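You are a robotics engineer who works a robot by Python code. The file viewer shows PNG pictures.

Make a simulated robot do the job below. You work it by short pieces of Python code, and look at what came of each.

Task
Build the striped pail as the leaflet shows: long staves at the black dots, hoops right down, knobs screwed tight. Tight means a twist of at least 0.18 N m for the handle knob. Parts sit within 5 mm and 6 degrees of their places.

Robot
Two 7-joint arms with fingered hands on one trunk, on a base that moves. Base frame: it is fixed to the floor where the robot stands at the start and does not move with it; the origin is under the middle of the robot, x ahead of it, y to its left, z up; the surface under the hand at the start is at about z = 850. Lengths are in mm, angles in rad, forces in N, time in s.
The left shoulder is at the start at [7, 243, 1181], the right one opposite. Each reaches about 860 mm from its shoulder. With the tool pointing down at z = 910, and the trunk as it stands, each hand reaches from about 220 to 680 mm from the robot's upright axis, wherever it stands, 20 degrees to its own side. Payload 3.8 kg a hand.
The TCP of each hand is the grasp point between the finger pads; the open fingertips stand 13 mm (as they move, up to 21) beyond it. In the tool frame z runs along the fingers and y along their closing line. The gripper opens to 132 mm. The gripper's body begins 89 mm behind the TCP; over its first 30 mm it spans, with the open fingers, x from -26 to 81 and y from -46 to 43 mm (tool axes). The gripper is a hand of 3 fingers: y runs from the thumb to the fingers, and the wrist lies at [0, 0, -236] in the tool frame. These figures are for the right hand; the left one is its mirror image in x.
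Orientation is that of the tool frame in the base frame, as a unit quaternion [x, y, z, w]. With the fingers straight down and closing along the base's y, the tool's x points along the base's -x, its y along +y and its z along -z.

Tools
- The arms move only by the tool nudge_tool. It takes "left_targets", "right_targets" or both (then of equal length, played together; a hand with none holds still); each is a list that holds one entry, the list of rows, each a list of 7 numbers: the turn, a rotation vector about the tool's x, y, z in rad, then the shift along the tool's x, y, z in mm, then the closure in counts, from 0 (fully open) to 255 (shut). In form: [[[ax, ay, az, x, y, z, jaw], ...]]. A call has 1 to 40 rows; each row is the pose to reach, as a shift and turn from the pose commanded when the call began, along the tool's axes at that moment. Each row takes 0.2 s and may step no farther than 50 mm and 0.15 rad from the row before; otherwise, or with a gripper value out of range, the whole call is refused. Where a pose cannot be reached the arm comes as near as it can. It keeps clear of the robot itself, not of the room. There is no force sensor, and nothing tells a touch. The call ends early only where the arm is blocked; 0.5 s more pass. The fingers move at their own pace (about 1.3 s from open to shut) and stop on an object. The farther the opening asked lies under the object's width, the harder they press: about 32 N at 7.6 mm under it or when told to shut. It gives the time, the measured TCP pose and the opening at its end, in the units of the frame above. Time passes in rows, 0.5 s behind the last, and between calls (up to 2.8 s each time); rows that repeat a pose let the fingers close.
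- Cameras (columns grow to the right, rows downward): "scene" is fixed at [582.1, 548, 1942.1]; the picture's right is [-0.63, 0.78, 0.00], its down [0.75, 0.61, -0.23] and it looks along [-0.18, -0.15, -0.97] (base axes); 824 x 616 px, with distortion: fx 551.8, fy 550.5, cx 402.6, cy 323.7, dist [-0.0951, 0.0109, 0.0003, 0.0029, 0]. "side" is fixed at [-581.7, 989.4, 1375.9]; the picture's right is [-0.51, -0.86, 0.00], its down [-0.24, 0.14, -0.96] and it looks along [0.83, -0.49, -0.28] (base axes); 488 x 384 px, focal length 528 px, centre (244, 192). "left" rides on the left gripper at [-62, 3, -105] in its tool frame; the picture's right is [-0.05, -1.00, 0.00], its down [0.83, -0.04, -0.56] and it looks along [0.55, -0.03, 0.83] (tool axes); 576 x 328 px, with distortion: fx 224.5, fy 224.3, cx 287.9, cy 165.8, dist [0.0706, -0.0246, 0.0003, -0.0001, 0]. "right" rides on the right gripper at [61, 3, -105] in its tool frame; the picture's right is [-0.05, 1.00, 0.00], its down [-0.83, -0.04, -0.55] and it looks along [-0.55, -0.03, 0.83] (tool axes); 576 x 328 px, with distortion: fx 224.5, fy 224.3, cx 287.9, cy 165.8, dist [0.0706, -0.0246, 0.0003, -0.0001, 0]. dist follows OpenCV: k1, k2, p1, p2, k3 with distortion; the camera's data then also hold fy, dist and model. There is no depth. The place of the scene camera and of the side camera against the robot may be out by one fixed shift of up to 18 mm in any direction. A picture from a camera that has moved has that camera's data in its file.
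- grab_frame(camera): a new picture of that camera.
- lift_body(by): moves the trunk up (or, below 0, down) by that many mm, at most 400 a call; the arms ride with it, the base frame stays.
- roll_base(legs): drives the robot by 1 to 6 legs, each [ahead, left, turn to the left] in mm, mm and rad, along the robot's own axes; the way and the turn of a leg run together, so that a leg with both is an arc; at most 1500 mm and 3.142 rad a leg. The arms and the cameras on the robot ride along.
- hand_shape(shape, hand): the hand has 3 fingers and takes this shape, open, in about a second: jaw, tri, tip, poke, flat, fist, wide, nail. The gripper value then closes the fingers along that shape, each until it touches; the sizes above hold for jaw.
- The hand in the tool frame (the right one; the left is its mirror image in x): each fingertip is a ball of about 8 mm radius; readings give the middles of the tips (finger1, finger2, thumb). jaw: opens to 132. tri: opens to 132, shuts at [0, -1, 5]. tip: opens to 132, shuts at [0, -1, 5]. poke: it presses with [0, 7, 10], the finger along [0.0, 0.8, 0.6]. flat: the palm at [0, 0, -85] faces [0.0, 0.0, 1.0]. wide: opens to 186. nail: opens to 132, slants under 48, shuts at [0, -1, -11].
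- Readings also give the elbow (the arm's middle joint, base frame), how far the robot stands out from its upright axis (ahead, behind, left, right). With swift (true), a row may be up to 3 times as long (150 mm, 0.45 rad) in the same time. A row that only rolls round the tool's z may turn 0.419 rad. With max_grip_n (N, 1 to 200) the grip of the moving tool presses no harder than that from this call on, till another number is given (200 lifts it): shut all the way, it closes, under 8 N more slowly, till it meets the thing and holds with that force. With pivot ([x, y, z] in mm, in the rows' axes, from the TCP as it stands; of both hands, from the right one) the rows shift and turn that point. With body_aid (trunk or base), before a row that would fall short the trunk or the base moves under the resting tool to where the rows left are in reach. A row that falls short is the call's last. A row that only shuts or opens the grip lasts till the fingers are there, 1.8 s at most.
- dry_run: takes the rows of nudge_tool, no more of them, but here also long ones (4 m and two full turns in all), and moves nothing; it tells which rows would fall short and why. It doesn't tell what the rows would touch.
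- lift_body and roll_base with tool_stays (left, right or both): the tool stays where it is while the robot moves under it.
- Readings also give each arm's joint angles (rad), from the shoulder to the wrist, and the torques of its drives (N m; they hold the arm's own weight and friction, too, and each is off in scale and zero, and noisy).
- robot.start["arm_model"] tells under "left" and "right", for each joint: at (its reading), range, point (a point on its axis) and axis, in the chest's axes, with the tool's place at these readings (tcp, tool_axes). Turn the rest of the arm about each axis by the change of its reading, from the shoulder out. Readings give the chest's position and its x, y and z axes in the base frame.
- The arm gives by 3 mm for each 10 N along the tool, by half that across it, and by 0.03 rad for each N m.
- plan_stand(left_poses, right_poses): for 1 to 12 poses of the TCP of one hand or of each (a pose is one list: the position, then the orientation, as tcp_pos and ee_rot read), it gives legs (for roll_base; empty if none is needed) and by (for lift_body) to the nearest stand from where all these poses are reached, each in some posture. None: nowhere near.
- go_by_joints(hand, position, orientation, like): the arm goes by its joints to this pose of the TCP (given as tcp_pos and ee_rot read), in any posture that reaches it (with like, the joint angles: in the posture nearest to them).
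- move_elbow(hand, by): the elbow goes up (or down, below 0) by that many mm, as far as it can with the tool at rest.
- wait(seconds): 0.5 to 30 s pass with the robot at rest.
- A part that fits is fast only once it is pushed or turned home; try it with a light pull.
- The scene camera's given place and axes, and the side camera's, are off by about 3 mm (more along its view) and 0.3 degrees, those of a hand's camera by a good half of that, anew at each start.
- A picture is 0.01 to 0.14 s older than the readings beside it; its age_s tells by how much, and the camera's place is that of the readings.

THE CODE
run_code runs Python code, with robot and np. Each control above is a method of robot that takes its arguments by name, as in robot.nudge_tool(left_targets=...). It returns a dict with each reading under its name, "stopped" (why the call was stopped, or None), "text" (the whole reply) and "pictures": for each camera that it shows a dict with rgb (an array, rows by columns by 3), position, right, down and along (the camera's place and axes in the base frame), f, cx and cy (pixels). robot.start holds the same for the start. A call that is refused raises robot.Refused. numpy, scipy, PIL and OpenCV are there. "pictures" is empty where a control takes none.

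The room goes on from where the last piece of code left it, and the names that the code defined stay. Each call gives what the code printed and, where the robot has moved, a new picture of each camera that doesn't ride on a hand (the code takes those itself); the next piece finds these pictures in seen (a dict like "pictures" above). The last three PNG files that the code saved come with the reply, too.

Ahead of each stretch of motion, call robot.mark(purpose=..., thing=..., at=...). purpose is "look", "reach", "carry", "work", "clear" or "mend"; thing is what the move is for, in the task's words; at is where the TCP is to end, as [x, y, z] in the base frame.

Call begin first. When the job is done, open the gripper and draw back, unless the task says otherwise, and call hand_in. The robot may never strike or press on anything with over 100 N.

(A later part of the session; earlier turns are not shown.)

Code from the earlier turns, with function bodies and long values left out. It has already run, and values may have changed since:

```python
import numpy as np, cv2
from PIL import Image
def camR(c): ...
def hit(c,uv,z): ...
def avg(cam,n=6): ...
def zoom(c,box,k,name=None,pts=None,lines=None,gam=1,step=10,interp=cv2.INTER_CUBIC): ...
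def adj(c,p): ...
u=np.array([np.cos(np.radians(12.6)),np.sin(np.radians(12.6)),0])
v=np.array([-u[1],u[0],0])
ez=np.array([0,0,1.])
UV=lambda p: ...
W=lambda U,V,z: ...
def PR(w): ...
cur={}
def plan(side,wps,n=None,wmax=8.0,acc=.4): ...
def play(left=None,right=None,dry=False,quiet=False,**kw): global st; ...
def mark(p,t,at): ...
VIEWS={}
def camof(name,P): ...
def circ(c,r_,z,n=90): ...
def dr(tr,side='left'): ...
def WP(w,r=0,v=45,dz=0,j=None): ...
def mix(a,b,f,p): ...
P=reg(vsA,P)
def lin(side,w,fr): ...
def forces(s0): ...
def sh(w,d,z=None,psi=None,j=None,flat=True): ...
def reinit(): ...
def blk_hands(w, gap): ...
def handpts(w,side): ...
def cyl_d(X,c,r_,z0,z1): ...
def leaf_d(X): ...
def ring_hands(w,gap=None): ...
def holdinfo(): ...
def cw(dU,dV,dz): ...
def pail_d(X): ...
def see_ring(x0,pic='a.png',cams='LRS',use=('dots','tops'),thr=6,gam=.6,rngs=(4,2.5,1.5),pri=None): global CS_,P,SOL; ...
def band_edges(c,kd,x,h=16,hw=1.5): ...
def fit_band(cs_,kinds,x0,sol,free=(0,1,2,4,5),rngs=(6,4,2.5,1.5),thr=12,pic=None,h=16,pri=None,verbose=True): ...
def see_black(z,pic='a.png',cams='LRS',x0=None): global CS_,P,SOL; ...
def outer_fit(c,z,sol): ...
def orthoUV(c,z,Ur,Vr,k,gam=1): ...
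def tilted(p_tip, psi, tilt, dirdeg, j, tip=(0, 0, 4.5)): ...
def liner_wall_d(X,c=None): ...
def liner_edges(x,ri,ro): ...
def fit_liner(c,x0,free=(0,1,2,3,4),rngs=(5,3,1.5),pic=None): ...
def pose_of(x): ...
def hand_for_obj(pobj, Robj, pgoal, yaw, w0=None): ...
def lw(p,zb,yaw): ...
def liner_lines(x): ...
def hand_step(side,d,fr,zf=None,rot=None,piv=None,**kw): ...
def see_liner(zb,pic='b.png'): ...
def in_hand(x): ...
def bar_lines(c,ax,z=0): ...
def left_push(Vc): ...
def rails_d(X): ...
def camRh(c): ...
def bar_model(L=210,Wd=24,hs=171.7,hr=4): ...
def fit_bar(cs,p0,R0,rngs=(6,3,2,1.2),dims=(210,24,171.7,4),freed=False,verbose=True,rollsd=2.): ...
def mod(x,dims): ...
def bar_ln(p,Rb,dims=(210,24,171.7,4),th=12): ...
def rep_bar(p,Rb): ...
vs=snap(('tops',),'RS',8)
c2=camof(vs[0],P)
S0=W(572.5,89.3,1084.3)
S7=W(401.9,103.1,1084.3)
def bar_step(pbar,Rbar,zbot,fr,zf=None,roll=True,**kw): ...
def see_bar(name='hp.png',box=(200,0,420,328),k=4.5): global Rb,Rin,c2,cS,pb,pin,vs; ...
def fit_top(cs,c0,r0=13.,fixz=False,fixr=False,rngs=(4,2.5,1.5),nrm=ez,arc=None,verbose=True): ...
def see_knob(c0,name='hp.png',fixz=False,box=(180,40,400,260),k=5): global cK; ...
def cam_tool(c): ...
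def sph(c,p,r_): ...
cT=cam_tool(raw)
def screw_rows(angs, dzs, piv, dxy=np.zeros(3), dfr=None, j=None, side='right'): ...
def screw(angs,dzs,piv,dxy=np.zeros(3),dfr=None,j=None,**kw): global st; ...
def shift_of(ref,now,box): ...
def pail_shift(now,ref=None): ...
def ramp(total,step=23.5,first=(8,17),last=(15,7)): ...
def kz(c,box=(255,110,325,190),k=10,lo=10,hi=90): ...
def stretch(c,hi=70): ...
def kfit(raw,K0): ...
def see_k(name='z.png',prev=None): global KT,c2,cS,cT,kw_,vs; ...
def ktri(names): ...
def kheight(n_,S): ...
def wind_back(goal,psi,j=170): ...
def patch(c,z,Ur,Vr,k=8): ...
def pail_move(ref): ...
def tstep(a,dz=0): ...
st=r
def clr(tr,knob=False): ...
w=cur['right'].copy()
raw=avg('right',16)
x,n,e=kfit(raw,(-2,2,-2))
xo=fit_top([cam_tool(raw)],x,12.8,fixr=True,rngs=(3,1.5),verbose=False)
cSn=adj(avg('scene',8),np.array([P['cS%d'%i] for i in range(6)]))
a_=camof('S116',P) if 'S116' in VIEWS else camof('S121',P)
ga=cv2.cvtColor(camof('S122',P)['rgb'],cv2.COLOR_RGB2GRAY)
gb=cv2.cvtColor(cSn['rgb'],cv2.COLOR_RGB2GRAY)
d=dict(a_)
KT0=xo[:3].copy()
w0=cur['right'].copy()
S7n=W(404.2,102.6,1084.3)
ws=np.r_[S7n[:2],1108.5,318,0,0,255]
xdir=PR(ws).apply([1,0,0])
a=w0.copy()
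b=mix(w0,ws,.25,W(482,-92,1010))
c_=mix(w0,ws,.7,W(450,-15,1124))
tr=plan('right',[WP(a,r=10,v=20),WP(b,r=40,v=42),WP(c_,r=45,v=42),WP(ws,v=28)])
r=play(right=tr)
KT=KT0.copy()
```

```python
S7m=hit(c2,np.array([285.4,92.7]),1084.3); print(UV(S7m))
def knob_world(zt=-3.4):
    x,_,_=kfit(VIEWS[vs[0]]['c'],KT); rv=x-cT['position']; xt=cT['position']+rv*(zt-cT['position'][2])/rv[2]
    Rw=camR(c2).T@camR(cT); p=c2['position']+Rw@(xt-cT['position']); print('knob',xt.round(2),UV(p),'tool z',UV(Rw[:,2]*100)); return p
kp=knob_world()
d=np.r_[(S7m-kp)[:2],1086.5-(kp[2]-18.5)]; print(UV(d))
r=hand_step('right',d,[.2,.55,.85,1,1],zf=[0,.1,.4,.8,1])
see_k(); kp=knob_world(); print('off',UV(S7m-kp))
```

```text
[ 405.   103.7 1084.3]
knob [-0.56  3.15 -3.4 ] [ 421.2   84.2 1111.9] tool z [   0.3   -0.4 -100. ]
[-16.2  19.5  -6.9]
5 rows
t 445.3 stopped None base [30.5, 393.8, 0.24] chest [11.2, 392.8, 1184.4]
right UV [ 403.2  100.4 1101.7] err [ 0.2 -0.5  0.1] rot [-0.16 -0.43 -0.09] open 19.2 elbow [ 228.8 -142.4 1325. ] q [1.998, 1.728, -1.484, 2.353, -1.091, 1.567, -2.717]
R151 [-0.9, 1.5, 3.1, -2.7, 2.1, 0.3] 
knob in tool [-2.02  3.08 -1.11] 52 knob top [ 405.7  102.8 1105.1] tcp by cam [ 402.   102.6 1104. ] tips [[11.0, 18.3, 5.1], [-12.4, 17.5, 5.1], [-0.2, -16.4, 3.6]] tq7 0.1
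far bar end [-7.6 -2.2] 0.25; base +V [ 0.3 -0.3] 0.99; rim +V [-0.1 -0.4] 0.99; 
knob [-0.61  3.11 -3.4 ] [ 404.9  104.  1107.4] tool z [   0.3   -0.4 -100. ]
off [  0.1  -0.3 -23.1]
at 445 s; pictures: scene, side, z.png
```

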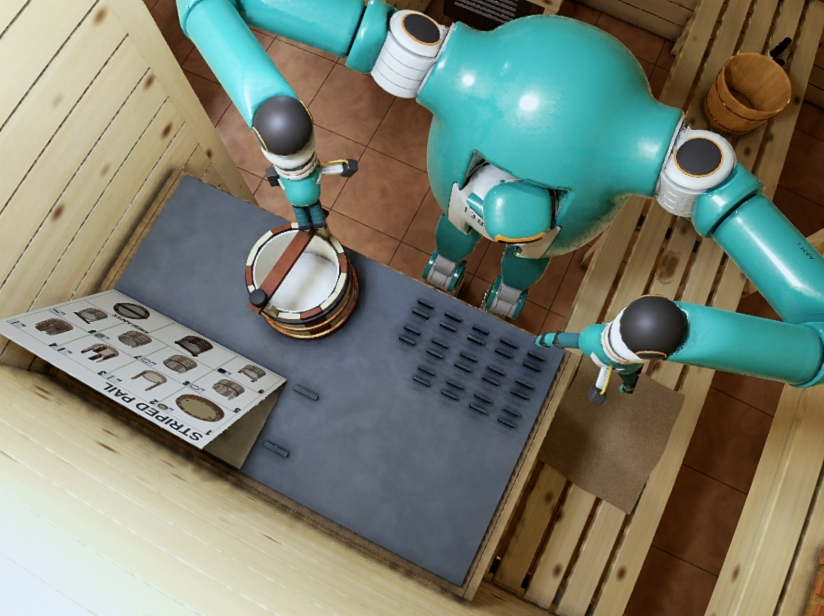

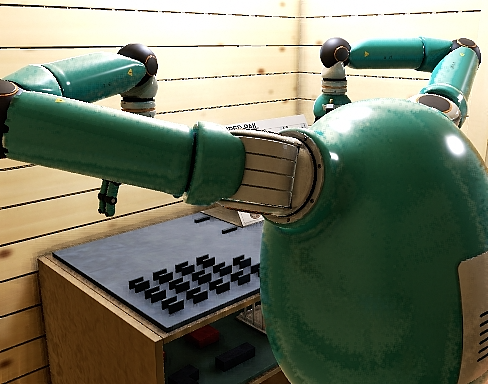

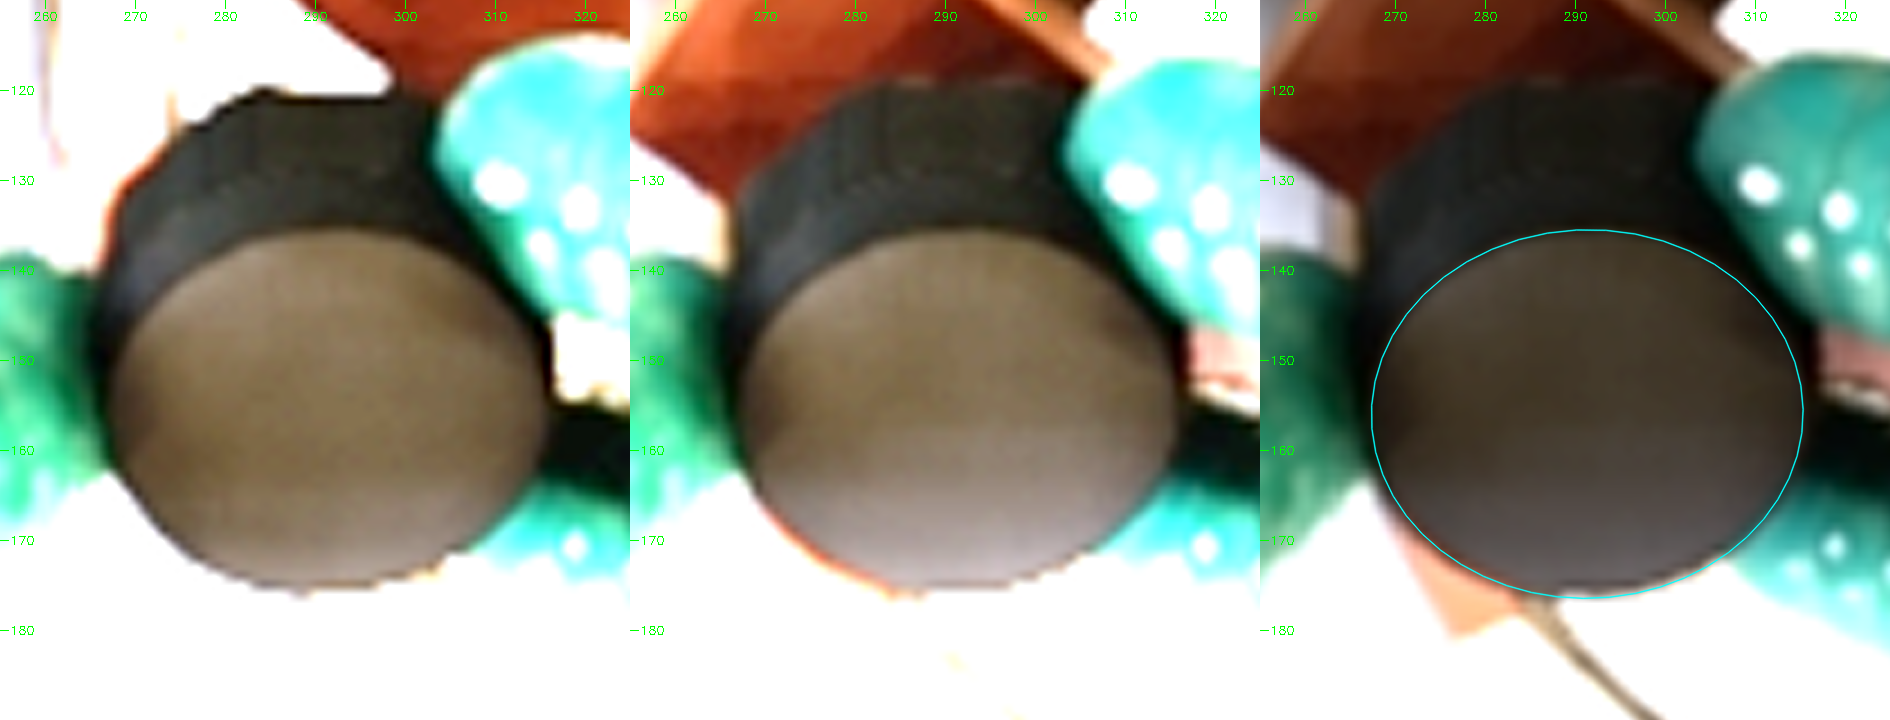

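```python
s1=dict(st)
r=hand_step('right',-ez*6.5,[1,1,1],zf=[.35,.7,1])
forces(s1); see_k(); kp=knob_world(); print('off',UV(S7m-kp))
```

```text
3 rows
t 446.4 stopped None base [30.5, 393.8, 0.24] chest [11.2, 392.8, 1184.4]
right UV [ 403.5  100.6 1095.1] err [ 0.4 -0.2  0. ] rot [-0.16 -0.43 -0.09] open 19.2 elbow [ 230.5 -141.4 1321.6] q [1.983, 1.73, -1.489, 2.363, -1.108, 1.552, -2.716]
dF {'left': array([ 0.1,  0. , -0.3]), 'right': array([-0.1,  0.2, -0.7])} z err [np.float64(0.2), np.float64(0.0)]
R152 [-0.9, 0.9, 2.2, -2.6, 2.3, 0.1] 
knob in tool [-2.12  3.04 -0.88] 53 knob top [ 405.6  102.1 1097.7] tcp by cam [ 401.9  102.1 1096.8] tips [[11.0, 18.3, 5.1], [-12.4, 17.5, 5.1], [-0.2, -16.4, 3.6]] tq7 0.21
far bar end [-6.6  2.3] 0.29; base +V [ 0.3 -0.3] 0.99; rim +V [-0.1 -0.4] 0.99; 
knob [-0.57  3.09 -3.4 ] [ 404.7  103.4 1100.2] tool z [   0.1   -0.4 -100. ]
off [  0.3   0.3 -15.9]
at 446 s; pictures: scene, side, z.png
```

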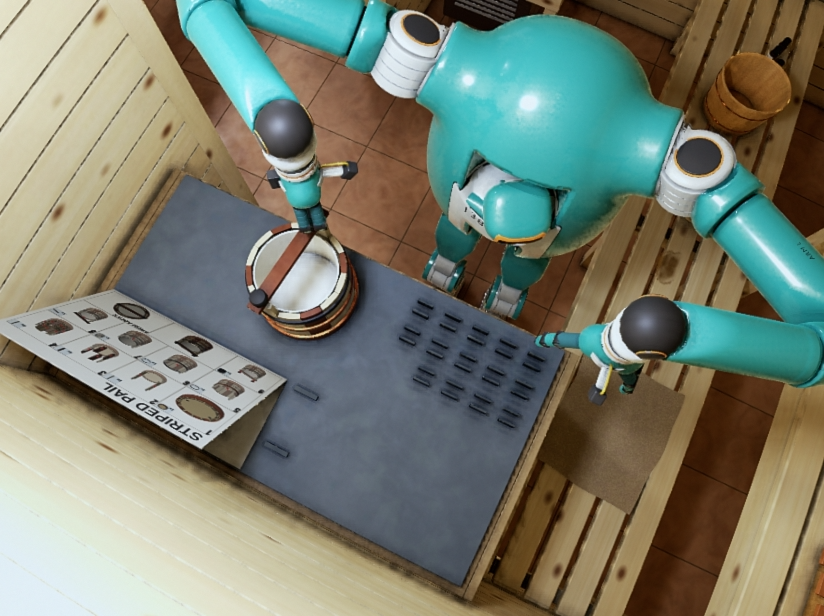

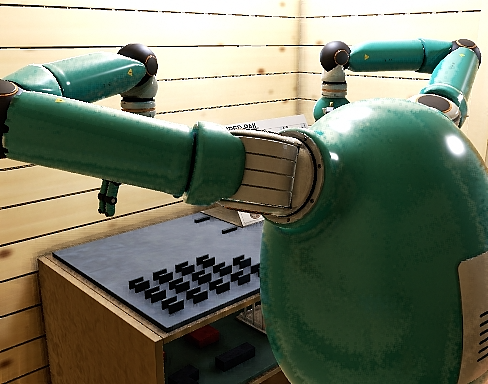

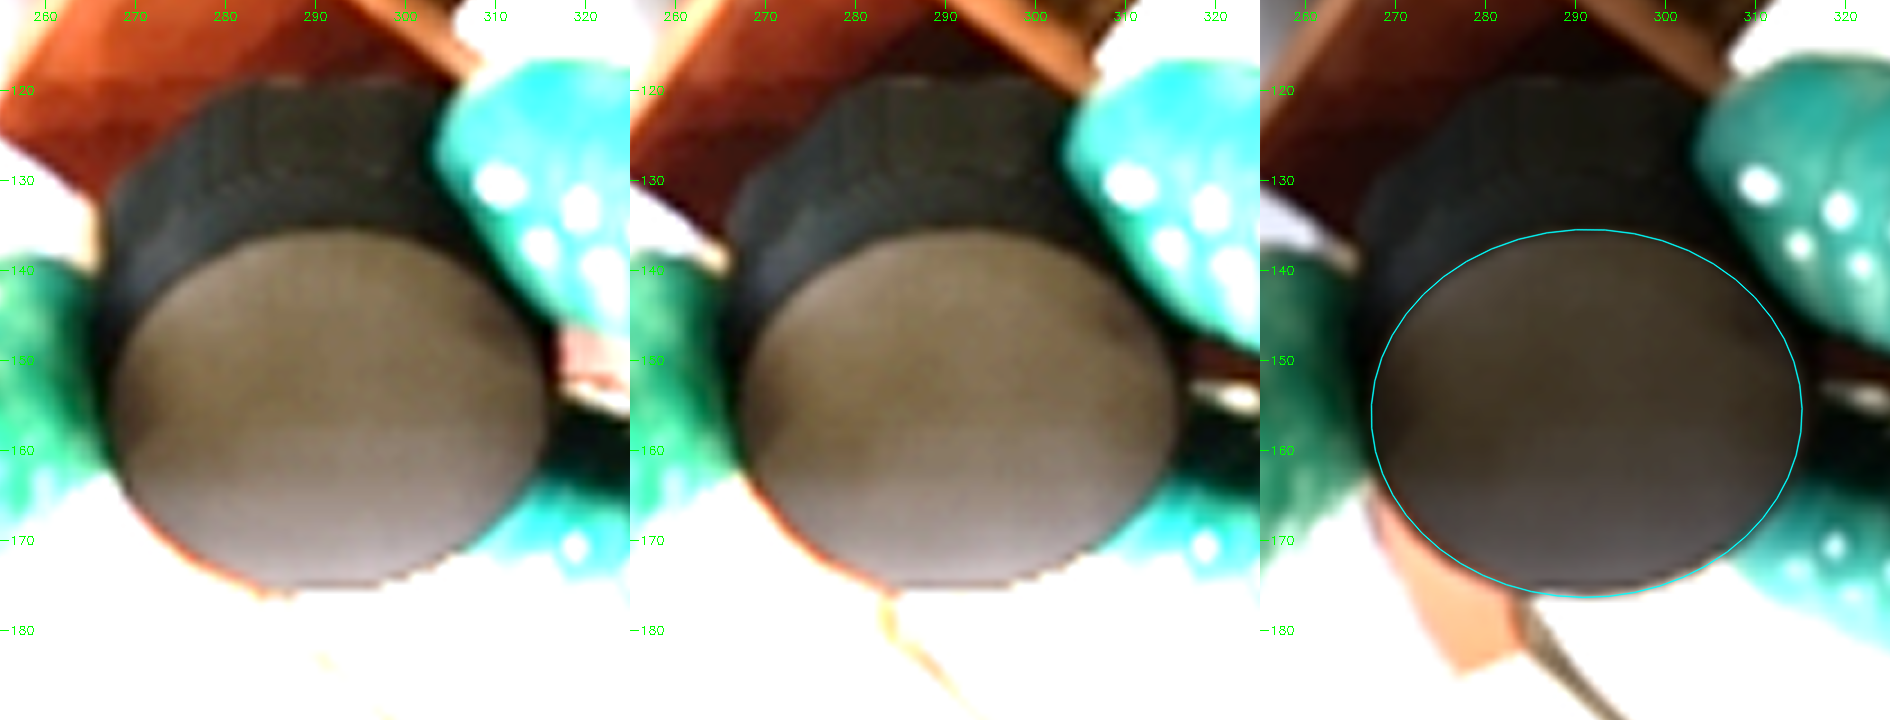

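```python
mark('work','handle knob',np.r_[S7m[:2],1086])
PV=(-.3,2.6)
r=hand_step('right',-ez*7.3,[1,1,1],zf=[.4,.75,1]); forces(s1)
A=ramp(322); n=len(A)
rows,ws_,pv=screw_rows(A,[0]*n,PV); print(dr(np.array(ws_),'right'))
```

```text
3 rows
t 447.3 stopped None base [30.5, 393.8, 0.24] chest [10.8, 392.9, 1184.5]
right UV [ 403.1  100.3 1089.7] err [ 0.1 -0.6  1.9] rot [-0.06 -0.47 -0.09] open 18.5 elbow [ 229.4 -142.6 1322.6] q [1.97, 1.73, -1.492, 2.37, -1.122, 1.538, -2.712]
dF {'left': array([ 0.1, -0.1, -1.2]), 'right': array([ 0.1,  0.4, -5.7])} z err [np.float64(0.1), np.float64(1.9)]
every row is in reach
at 447 s; pictures: scene, side
```

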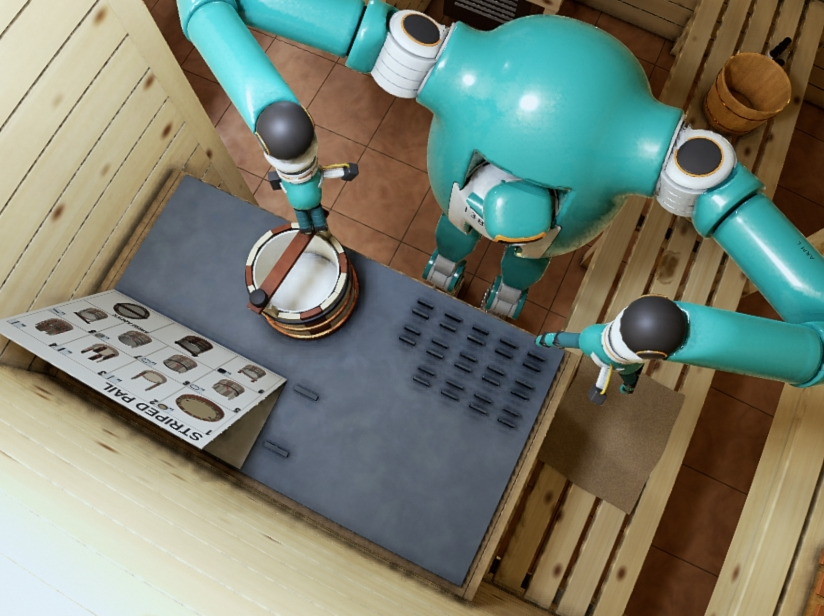

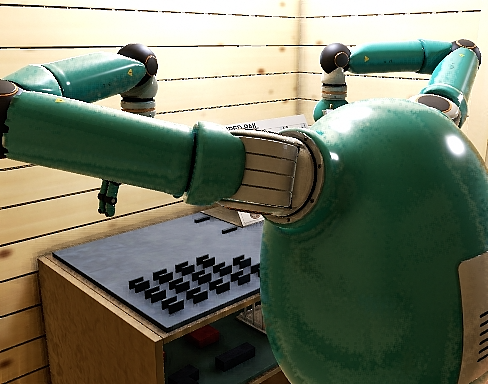

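```python
A=ramp(160,first=(8,19),last=(16,8)); n=len(A)
r=screw(A,list(np.linspace(0,-.5,n)),PV,dxy=-u*1.2-v*.3,dfr=list(np.linspace(.2,1,n)))
forces(s1); see_k(); kp=knob_world()
```

```text
t 449.5 stopped None base [30.5, 393.8, 0.24] chest [10.8, 392.9, 1184.5]
right UV [ 405.5  105.  1088.9] err [-0.7  1.   1.6] rot [-0.09 -0.45  0.21] open 18.9 elbow [ 231.6 -138.7 1330.4] q [2.066, 1.71, -1.604, 2.367, -1.124, 1.517, 0.08]
dF {'left': array([-0.1,  0. , -0.2]), 'right': array([ 0.1,  0.2, -5. ])} z err [np.float64(0.2), np.float64(1.6)]
R153 [0.8, -0.7, 2.1, -0.1, -0.5, -0.1] 
knob in tool [-0.62  2.68 -3.49] 29 knob top [ 403.9  102.8 1095.2] tcp by cam [ 405.9  104.7 1091.8] tips [[11.9, 16.5, 4.6], [-12.2, 16.6, 5.3], [-0.2, -16.4, 3.6]] tq7 0.15
far bar end [-16.   3.] 0.4; base +V [ 0.3 -0.3] 0.99; rim +V [-0.3 -0.6] 0.98; 
knob [-0.67  2.68 -3.4 ] [ 403.8  102.8 1095.2] tool z [   0.6   -0.5 -100. ]
at 449 s; pictures: scene, side, z.png
```

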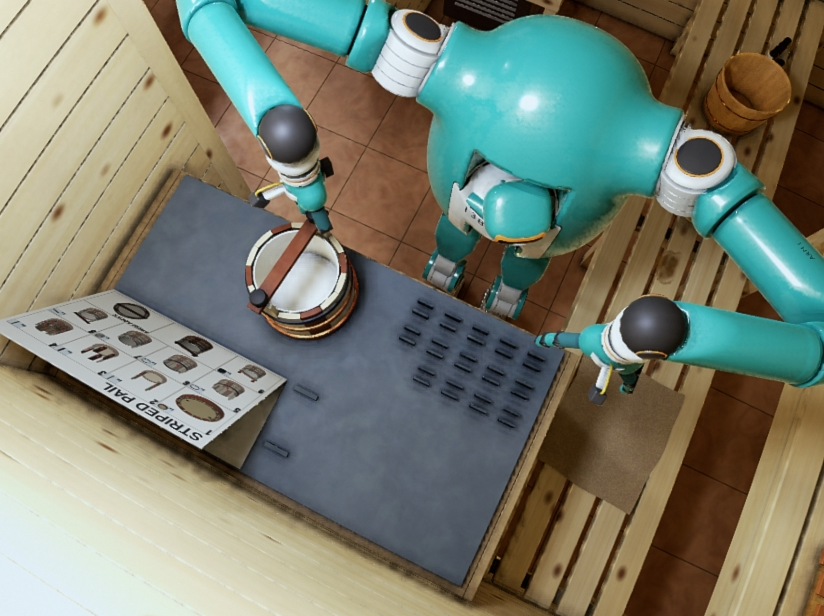

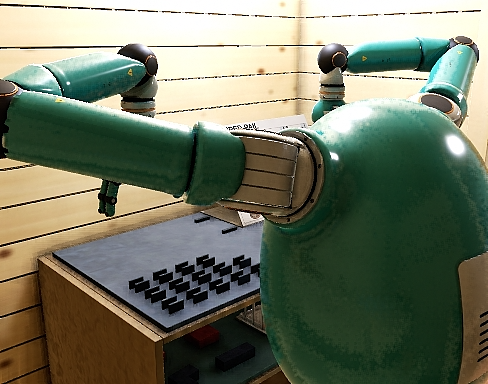

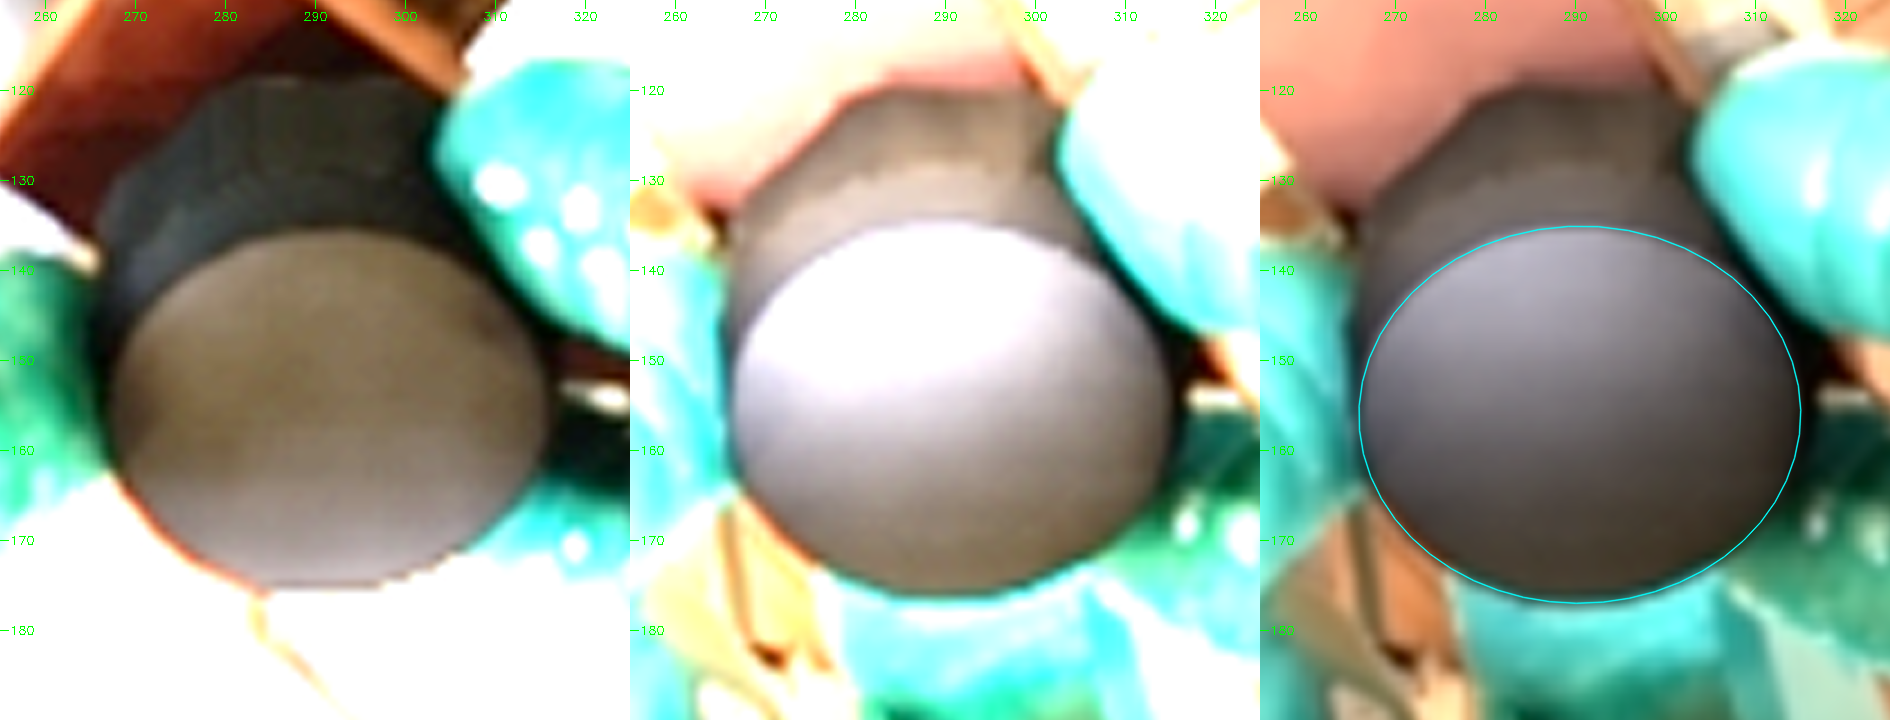

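```python
A=ramp(160,first=(8,19),last=(16,8)); n=len(A)
r=screw(A,list(np.linspace(0,-.45,n)),PV)
forces(s1); see_k(); kp=knob_world()
r=wind_back(W(402.0,101.4,1091.5),322)
KT=np.array([-2.8,2.,-1]); see_k(); SA=W(403.6,103,0); print(kheight(vs[0],SA)); s1=dict(st)
```

```text
t 451.6 stopped None base [30.5, 393.8, 0.24] chest [11.6, 393.5, 1183.5]
right UV [ 403.2  100.6 1088.8] err [-0.2  1.1  2. ] rot [-0.01 -0.57 -0.18] open 18.9 elbow [ 225.  -139.2 1335.3] q [2.255, 1.738, -1.801, 2.375, -1.124, 1.494, 2.848]
dF {'left': array([-0.3,  0.1,  0.4]), 'right': array([ 0.1, -0.1, -6. ])} z err [np.float64(0.2), np.float64(2.0)]
R154 [-0.7, -0.2, 0.8, 1.0, 0.0, -0.1] 
knob in tool [-1.87  2.74 -2.21] 50 knob top [ 404.7  102.4 1091.9] tcp by cam [ 402.2  100.3 1089.7] tips [[12.0, 16.7, 4.5], [-12.2, 16.6, 5.3], [-0.2, -16.4, 3.6]] tq7 0.22
far bar end [nan nan] 0; base +V [ 0.3 -0.3] 0.99; rim +V [-0.3 -0.6] 0.98; 
knob [-1.13  2.77 -3.4 ] [ 404.   102.7 1093.1] tool z [   1.1   -0.2 -100. ]
t 456.3 stopped None base [30.5, 393.8, 0.24] chest [10.2, 391.5, 1185.9]
right UV [ 401.9  102.1 1092.4] err [-0.2  0.6  0.9] rot [ 0.07 -0.51 -0.07] open 42.7 elbow [ 227.9 -143.7 1321.9] q [1.957, 1.73, -1.475, 2.372, -1.117, 1.541, -2.782]
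R155 [0.1, 1.3, 1.4, -1.4, 1.6, 0.4] 
knob in tool [-3.06  1.52  0.77] 68 knob top [ 404.7  101.6 1092.3] tcp by cam [ 401.6  103.  1093. ] tips [[11.7, 30.1, 4.3], [-11.7, 29.8, 4.5], [0.3, -31.0, 5.5]] tq7 0.19
far bar end [-0.9 -1.9] 0.24; base +V [ 0.3 -0.4] 0.99; rim +V [-0.5 -0.6] 0.98; 
(1095.2, -0.0)
at 456 s; pictures: scene, side, z.png
```

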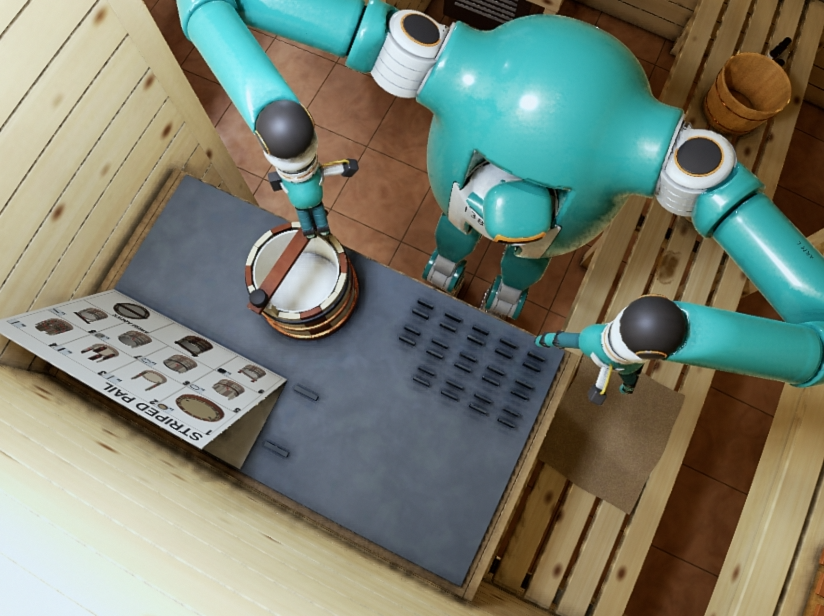

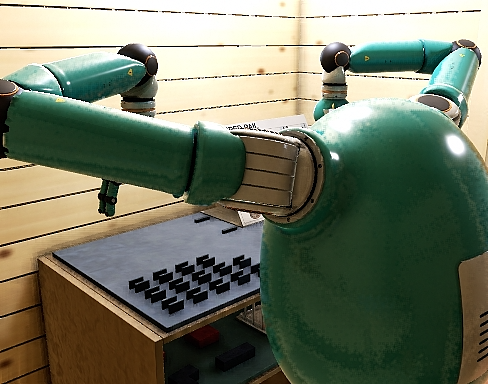

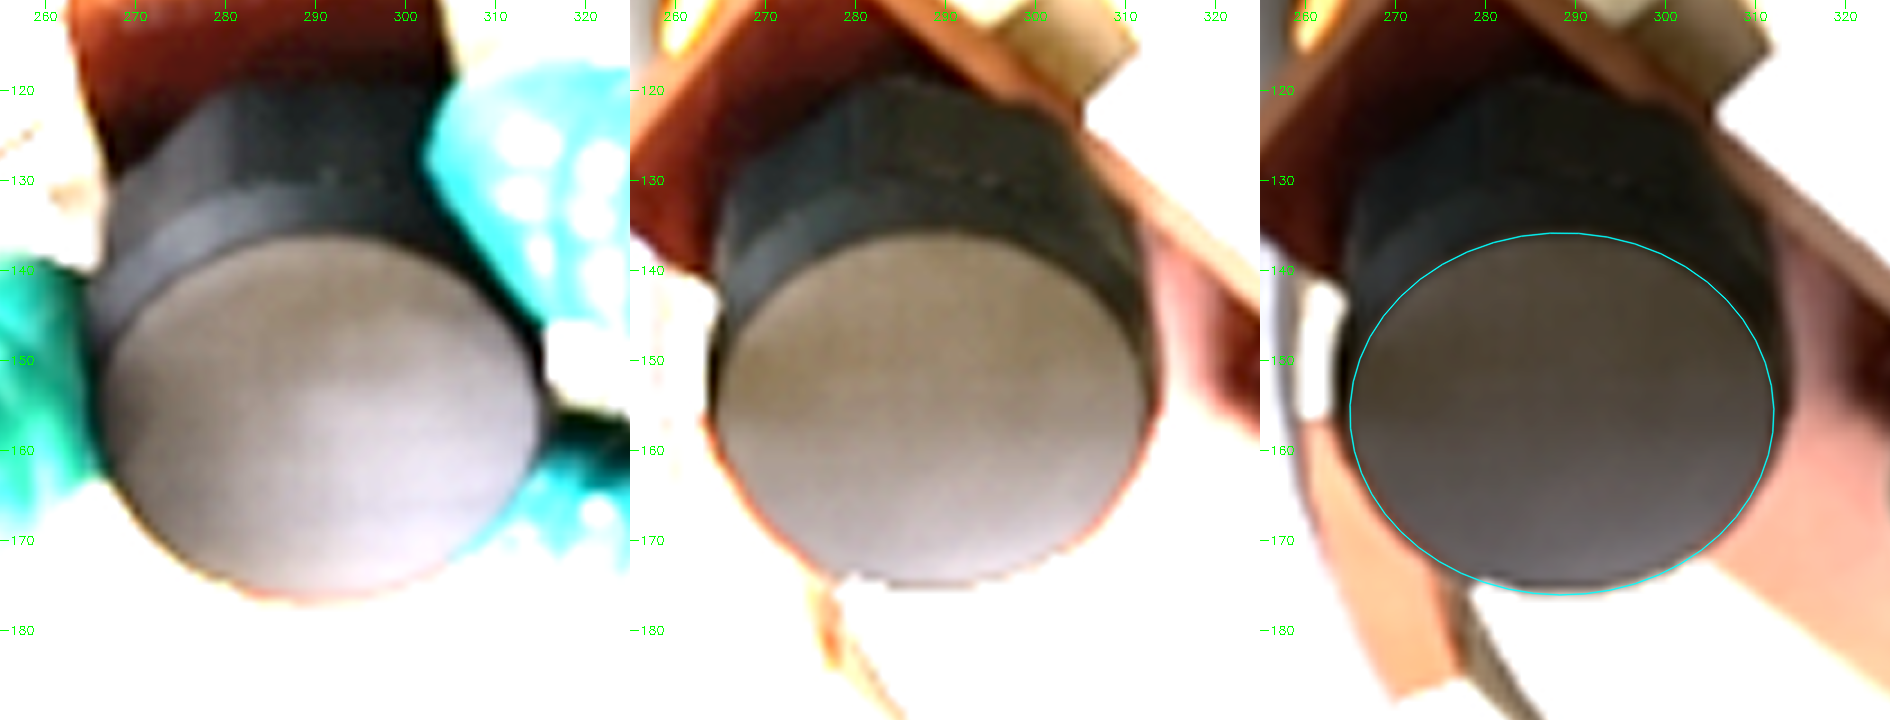

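```python
PV=(-1.0,2.1)
def stroke(total,press=2.8):
    A=ramp(total,first=(8,19),last=(16,8)); n=len(A)
    return screw([0]+A,[0,-1.7,-press]+list(np.linspace(-press-.1,-press-total/360,n-2)),PV,j=255,max_grip_n=7)
r=stroke(324); forces(s1); KT=np.array([-2.5,2.,-1]); see_k(); kp=knob_world(-2.5)
r=wind_back(W(401.8,101.2,1090.5),322)
KT=np.array([-2.8,2.,-1]); see_k(); print(kheight(vs[0],SA)); s1=dict(st)
```

```text
t 460.8 stopped None base [30.5, 393.8, 0.24] chest [11.6, 393.1, 1183.6]
right UV [ 402.4   99.9 1087.4] err [-0.3 -0.3 -0.4] rot [-0.01 -0.46 -0.29] open 20.4 elbow [ 221.7 -140.1 1334.3] q [2.208, 1.737, -1.756, 2.375, -1.124, 1.496, 2.857]
dF {'left': array([ 0. , -0. , -0.8]), 'right': array([ 0.4,  0.2, -2.4])} z err [np.float64(0.2), np.float64(-0.4)]
R156 [-1.4, -0.2, 1.6, 1.6, -0.5, -0.0] 
knob in tool [-3.52  3.46 -1.92] 58 knob top [ 405.7  103.2 1091.3] tcp by cam [ 401.4  100.8 1089.3] tips [[11.6, 18.0, 4.8], [-12.5, 20.7, 4.6], [0.4, -17.8, 3.8]] tq7 0.16
far bar end [nan nan] 0; base +V [ 0.4 -0.5] 0.98; rim +V [-0.4 -0.7] 0.98; 
knob [-3.16  3.46 -2.5 ] [ 405.3  103.3 1091.9] tool z [   0.9   -0.  -100. ]
t 465.4 stopped None base [30.5, 393.8, 0.24] chest [11.5, 393.0, 1183.8]
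right UV [ 401.6  101.1 1089.9] err [-0.1 -0.1 -0.6] rot [ 0.21 -0.44  0.19] open 42.3 elbow [ 226.4 -145.5 1322.2] q [1.965, 1.74, -1.473, 2.377, -1.114, 1.541, -2.787]
R157 [-0.8, 1.8, 2.1, -1.6, 1.4, 0.3] 
knob in tool [-3.11  3.36  0.23] 68 knob top [ 405.6  103.  1092. ] tcp by cam [ 401.1  103.2 1092.2] tips [[12.2, 29.5, 4.8], [-12.4, 29.8, 5.3], [0.1, -31.8, 3.5]] tq7 0.22
far bar end [-0.9 -2. ] 0.23; base +V [ 0.3 -0.5] 0.98; rim +V [-0.6 -0.9] 0.98; 
(1094.1, 1.6)
at 465 s; pictures: scene, side, z.png
```

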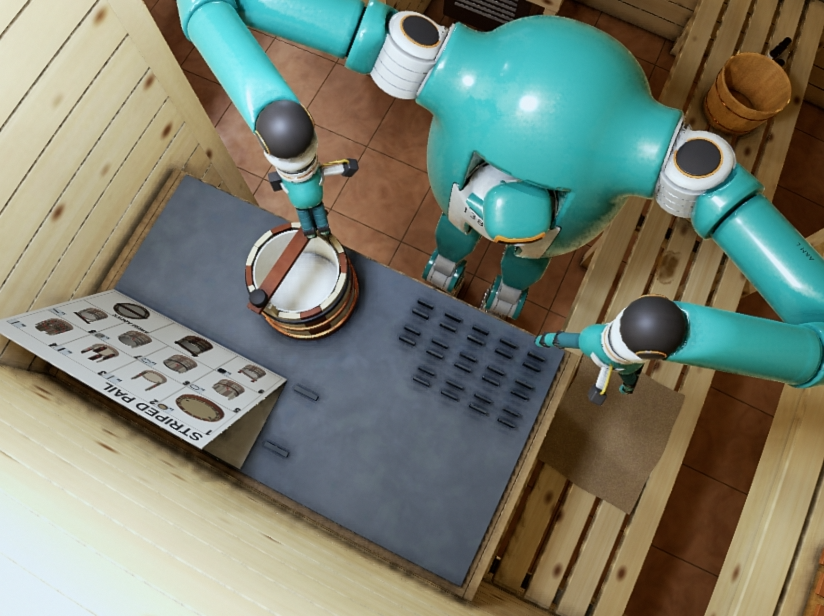

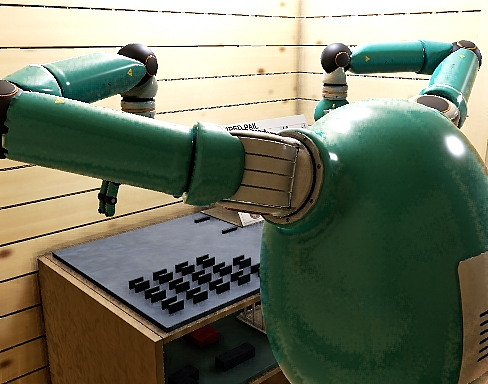

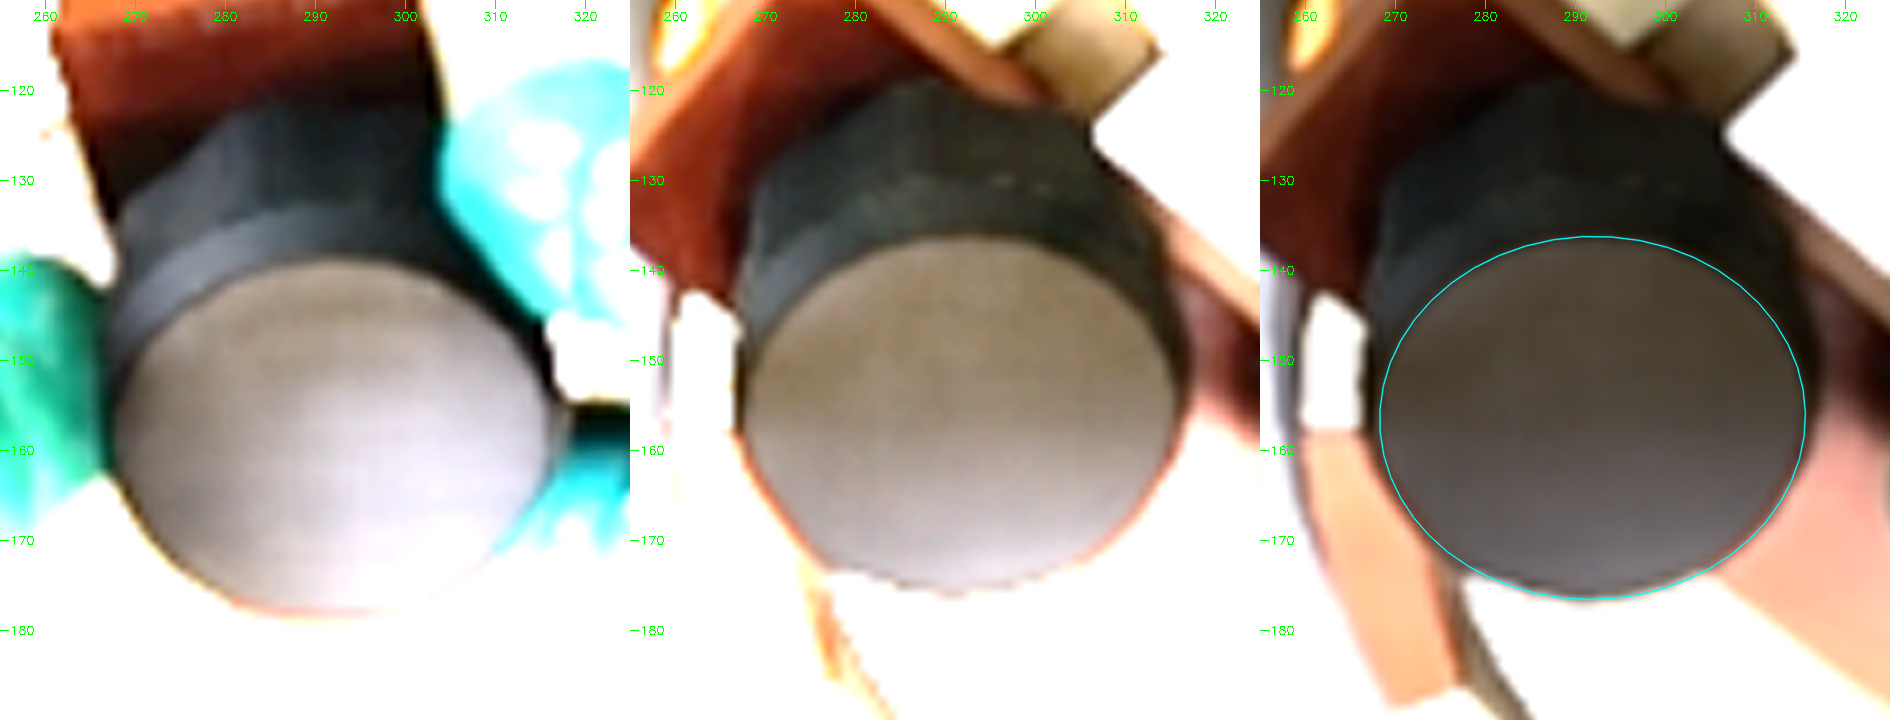

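```python
PV=(-1.4,2.9)
r=stroke(324,3.1); forces(s1); KT=np.array([-3,3.,-1.5]); see_k(); kp=knob_world(-2.5)
r=wind_back(W(402.0,101.2,1089.6),322)
KT=np.array([-2.8,2.,-1]); see_k(); print(kheight(vs[0],SA)); s1=dict(st)
```

```text
t 469.9 stopped None base [30.5, 393.8, 0.24] chest [11.2, 393.0, 1183.9]
right UV [ 403.2  100.  1087.1] err [0.3 0.6 0.6] rot [ 0.11 -0.35 -0.29] open 21.2 elbow [ 225.  -142.  1331.5] q [2.178, 1.738, -1.731, 2.374, -1.124, 1.497, 2.852]
dF {'left': array([-0.1,  0.1, -0. ]), 'right': array([ 0.7,  0.1, -4.3])} z err [np.float64(0.2), np.float64(0.6)]
R158 [-1.4, -0.3, 1.1, 1.1, -0.2, -0.1] 
knob in tool [-3.73  3.4  -1.77] 62 knob top [ 405.8  102.7 1090.5] tcp by cam [ 401.3  100.3 1088.6] tips [[11.7, 17.9, 5.5], [-12.6, 20.0, 4.3], [-0.3, -18.2, 4.3]] tq7 0.2
far bar end [nan nan] 0; base +V [ 0.4 -0.6] 0.98; rim +V [-0.5 -0.9] 0.98; 
knob [-3.27  3.42 -2.5 ] [ 405.3  102.8 1091.2] tool z [   0.7    0.3 -100. ]
t 474.5 stopped None base [30.5, 393.8, 0.24] chest [10.4, 391.8, 1185.2]
right UV [ 400.1  101.3 1088.9] err [-1.8 -0.4 -0.7] rot [ 0.21 -0.44 -0.07] open 43.4 elbow [ 229.3 -143.1 1321.6] q [1.96, 1.733, -1.485, 2.377, -1.122, 1.534, -2.786]
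R159 [-0.5, 1.6, 2.4, -1.9, 0.2, 0.1] 
knob in tool [-3.48  3.12  0.57] 66 knob top [ 405.4  102.2 1091. ] tcp by cam [ 400.8  102.9 1091.6] tips [[12.0, 29.8, 4.8], [-12.1, 30.0, 5.1], [0.0, -31.5, 4.4]] tq7 0.18
far bar end [-1. -2.] 0.22; base +V [ 0.3 -0.6] 0.98; rim +V [-0.7 -0.9] 0.98; 
(1093.8, 0.9)
at 474 s; pictures: scene, side, z.png
```

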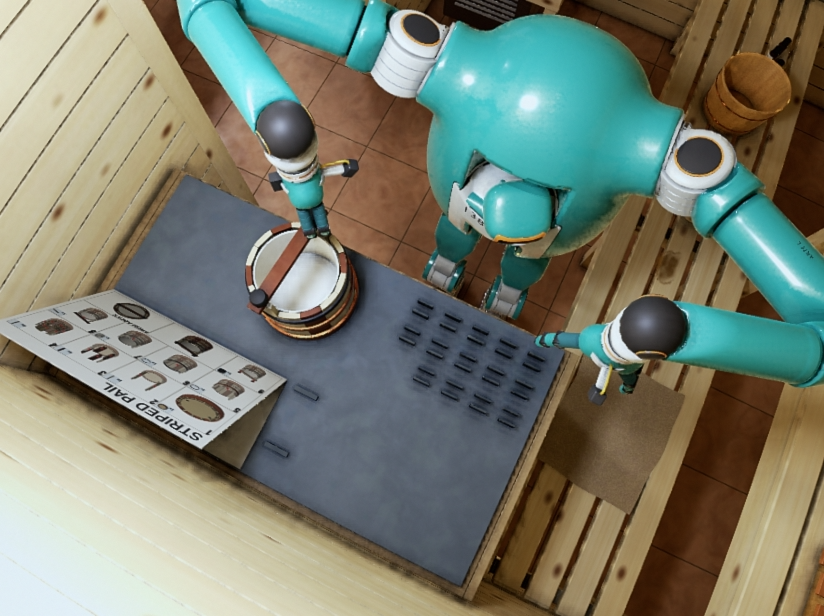

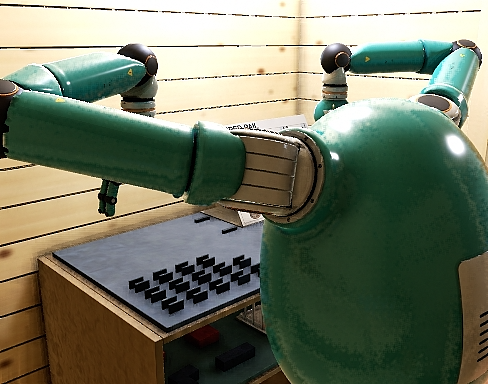

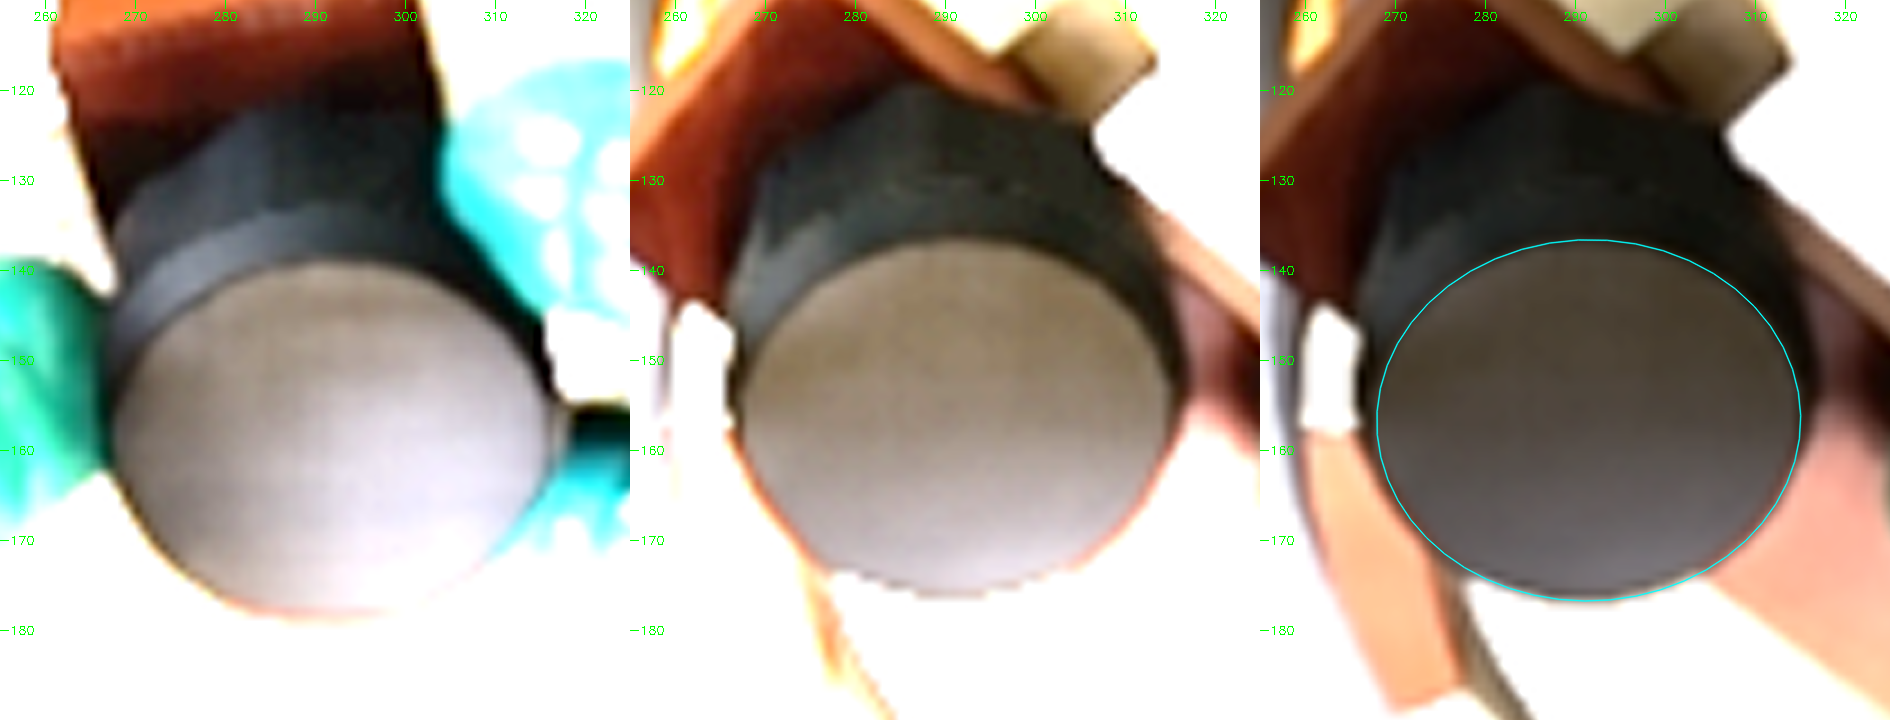

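```python
PV=(-1.6,2.9)
A=ramp(200,first=(8,19),last=(16,8)); n=len(A)
r=screw([0]+A,[0,-1.7,-3.1]+list(np.linspace(-3.2,-3.6,n-2)),PV,j=255,max_grip_n=7,dxy=-u*1.2,dfr=[0,0,0]+list(np.linspace(.3,1,n-2)))
forces(s1); KT=np.array([-3,3.,-1.5]); see_k(); kp=knob_world(-2.5)
```

```text
t 478.3 stopped None base [30.5, 393.8, 0.24] chest [10.4, 392.0, 1185.2]
right UV [ 408.4  101.8 1087.3] err [1.  0.7 1.3] rot [ 0.14 -0.21 -0.31] open 19.9 elbow [ 231.6 -138.5 1330.2] q [2.101, 1.717, -1.663, 2.356, -1.129, 1.501, 0.689]
dF {'left': array([ 0.7, -0.3, -1.7]), 'right': array([ 1.1,  0.3, -3.1])} z err [np.float64(1.5), np.float64(1.3)]
R160 [-1.2, -0.5, 1.8, 0.0, -0.7, -0.3] 
knob in tool [-3.8   2.41 -1.46] 59 knob top [ 403.3  104.  1090.4] tcp by cam [ 406.8  101.2 1088.9] tips [[12.1, 17.2, 4.8], [-12.3, 18.9, 4.8], [0.1, -19.1, 3.7]] tq7 0.1
far bar end [-4.5 -1.6] 0.44; base +V [ 1.  -0.6] 0.97; rim +V [-0.1 -0.8] 0.98; 
knob [-3.14  2.44 -2.5 ] [ 403.5  103.4 1091.4] tool z [   0.4    0.4 -100. ]
at 478 s; pictures: scene, side, z.png
```

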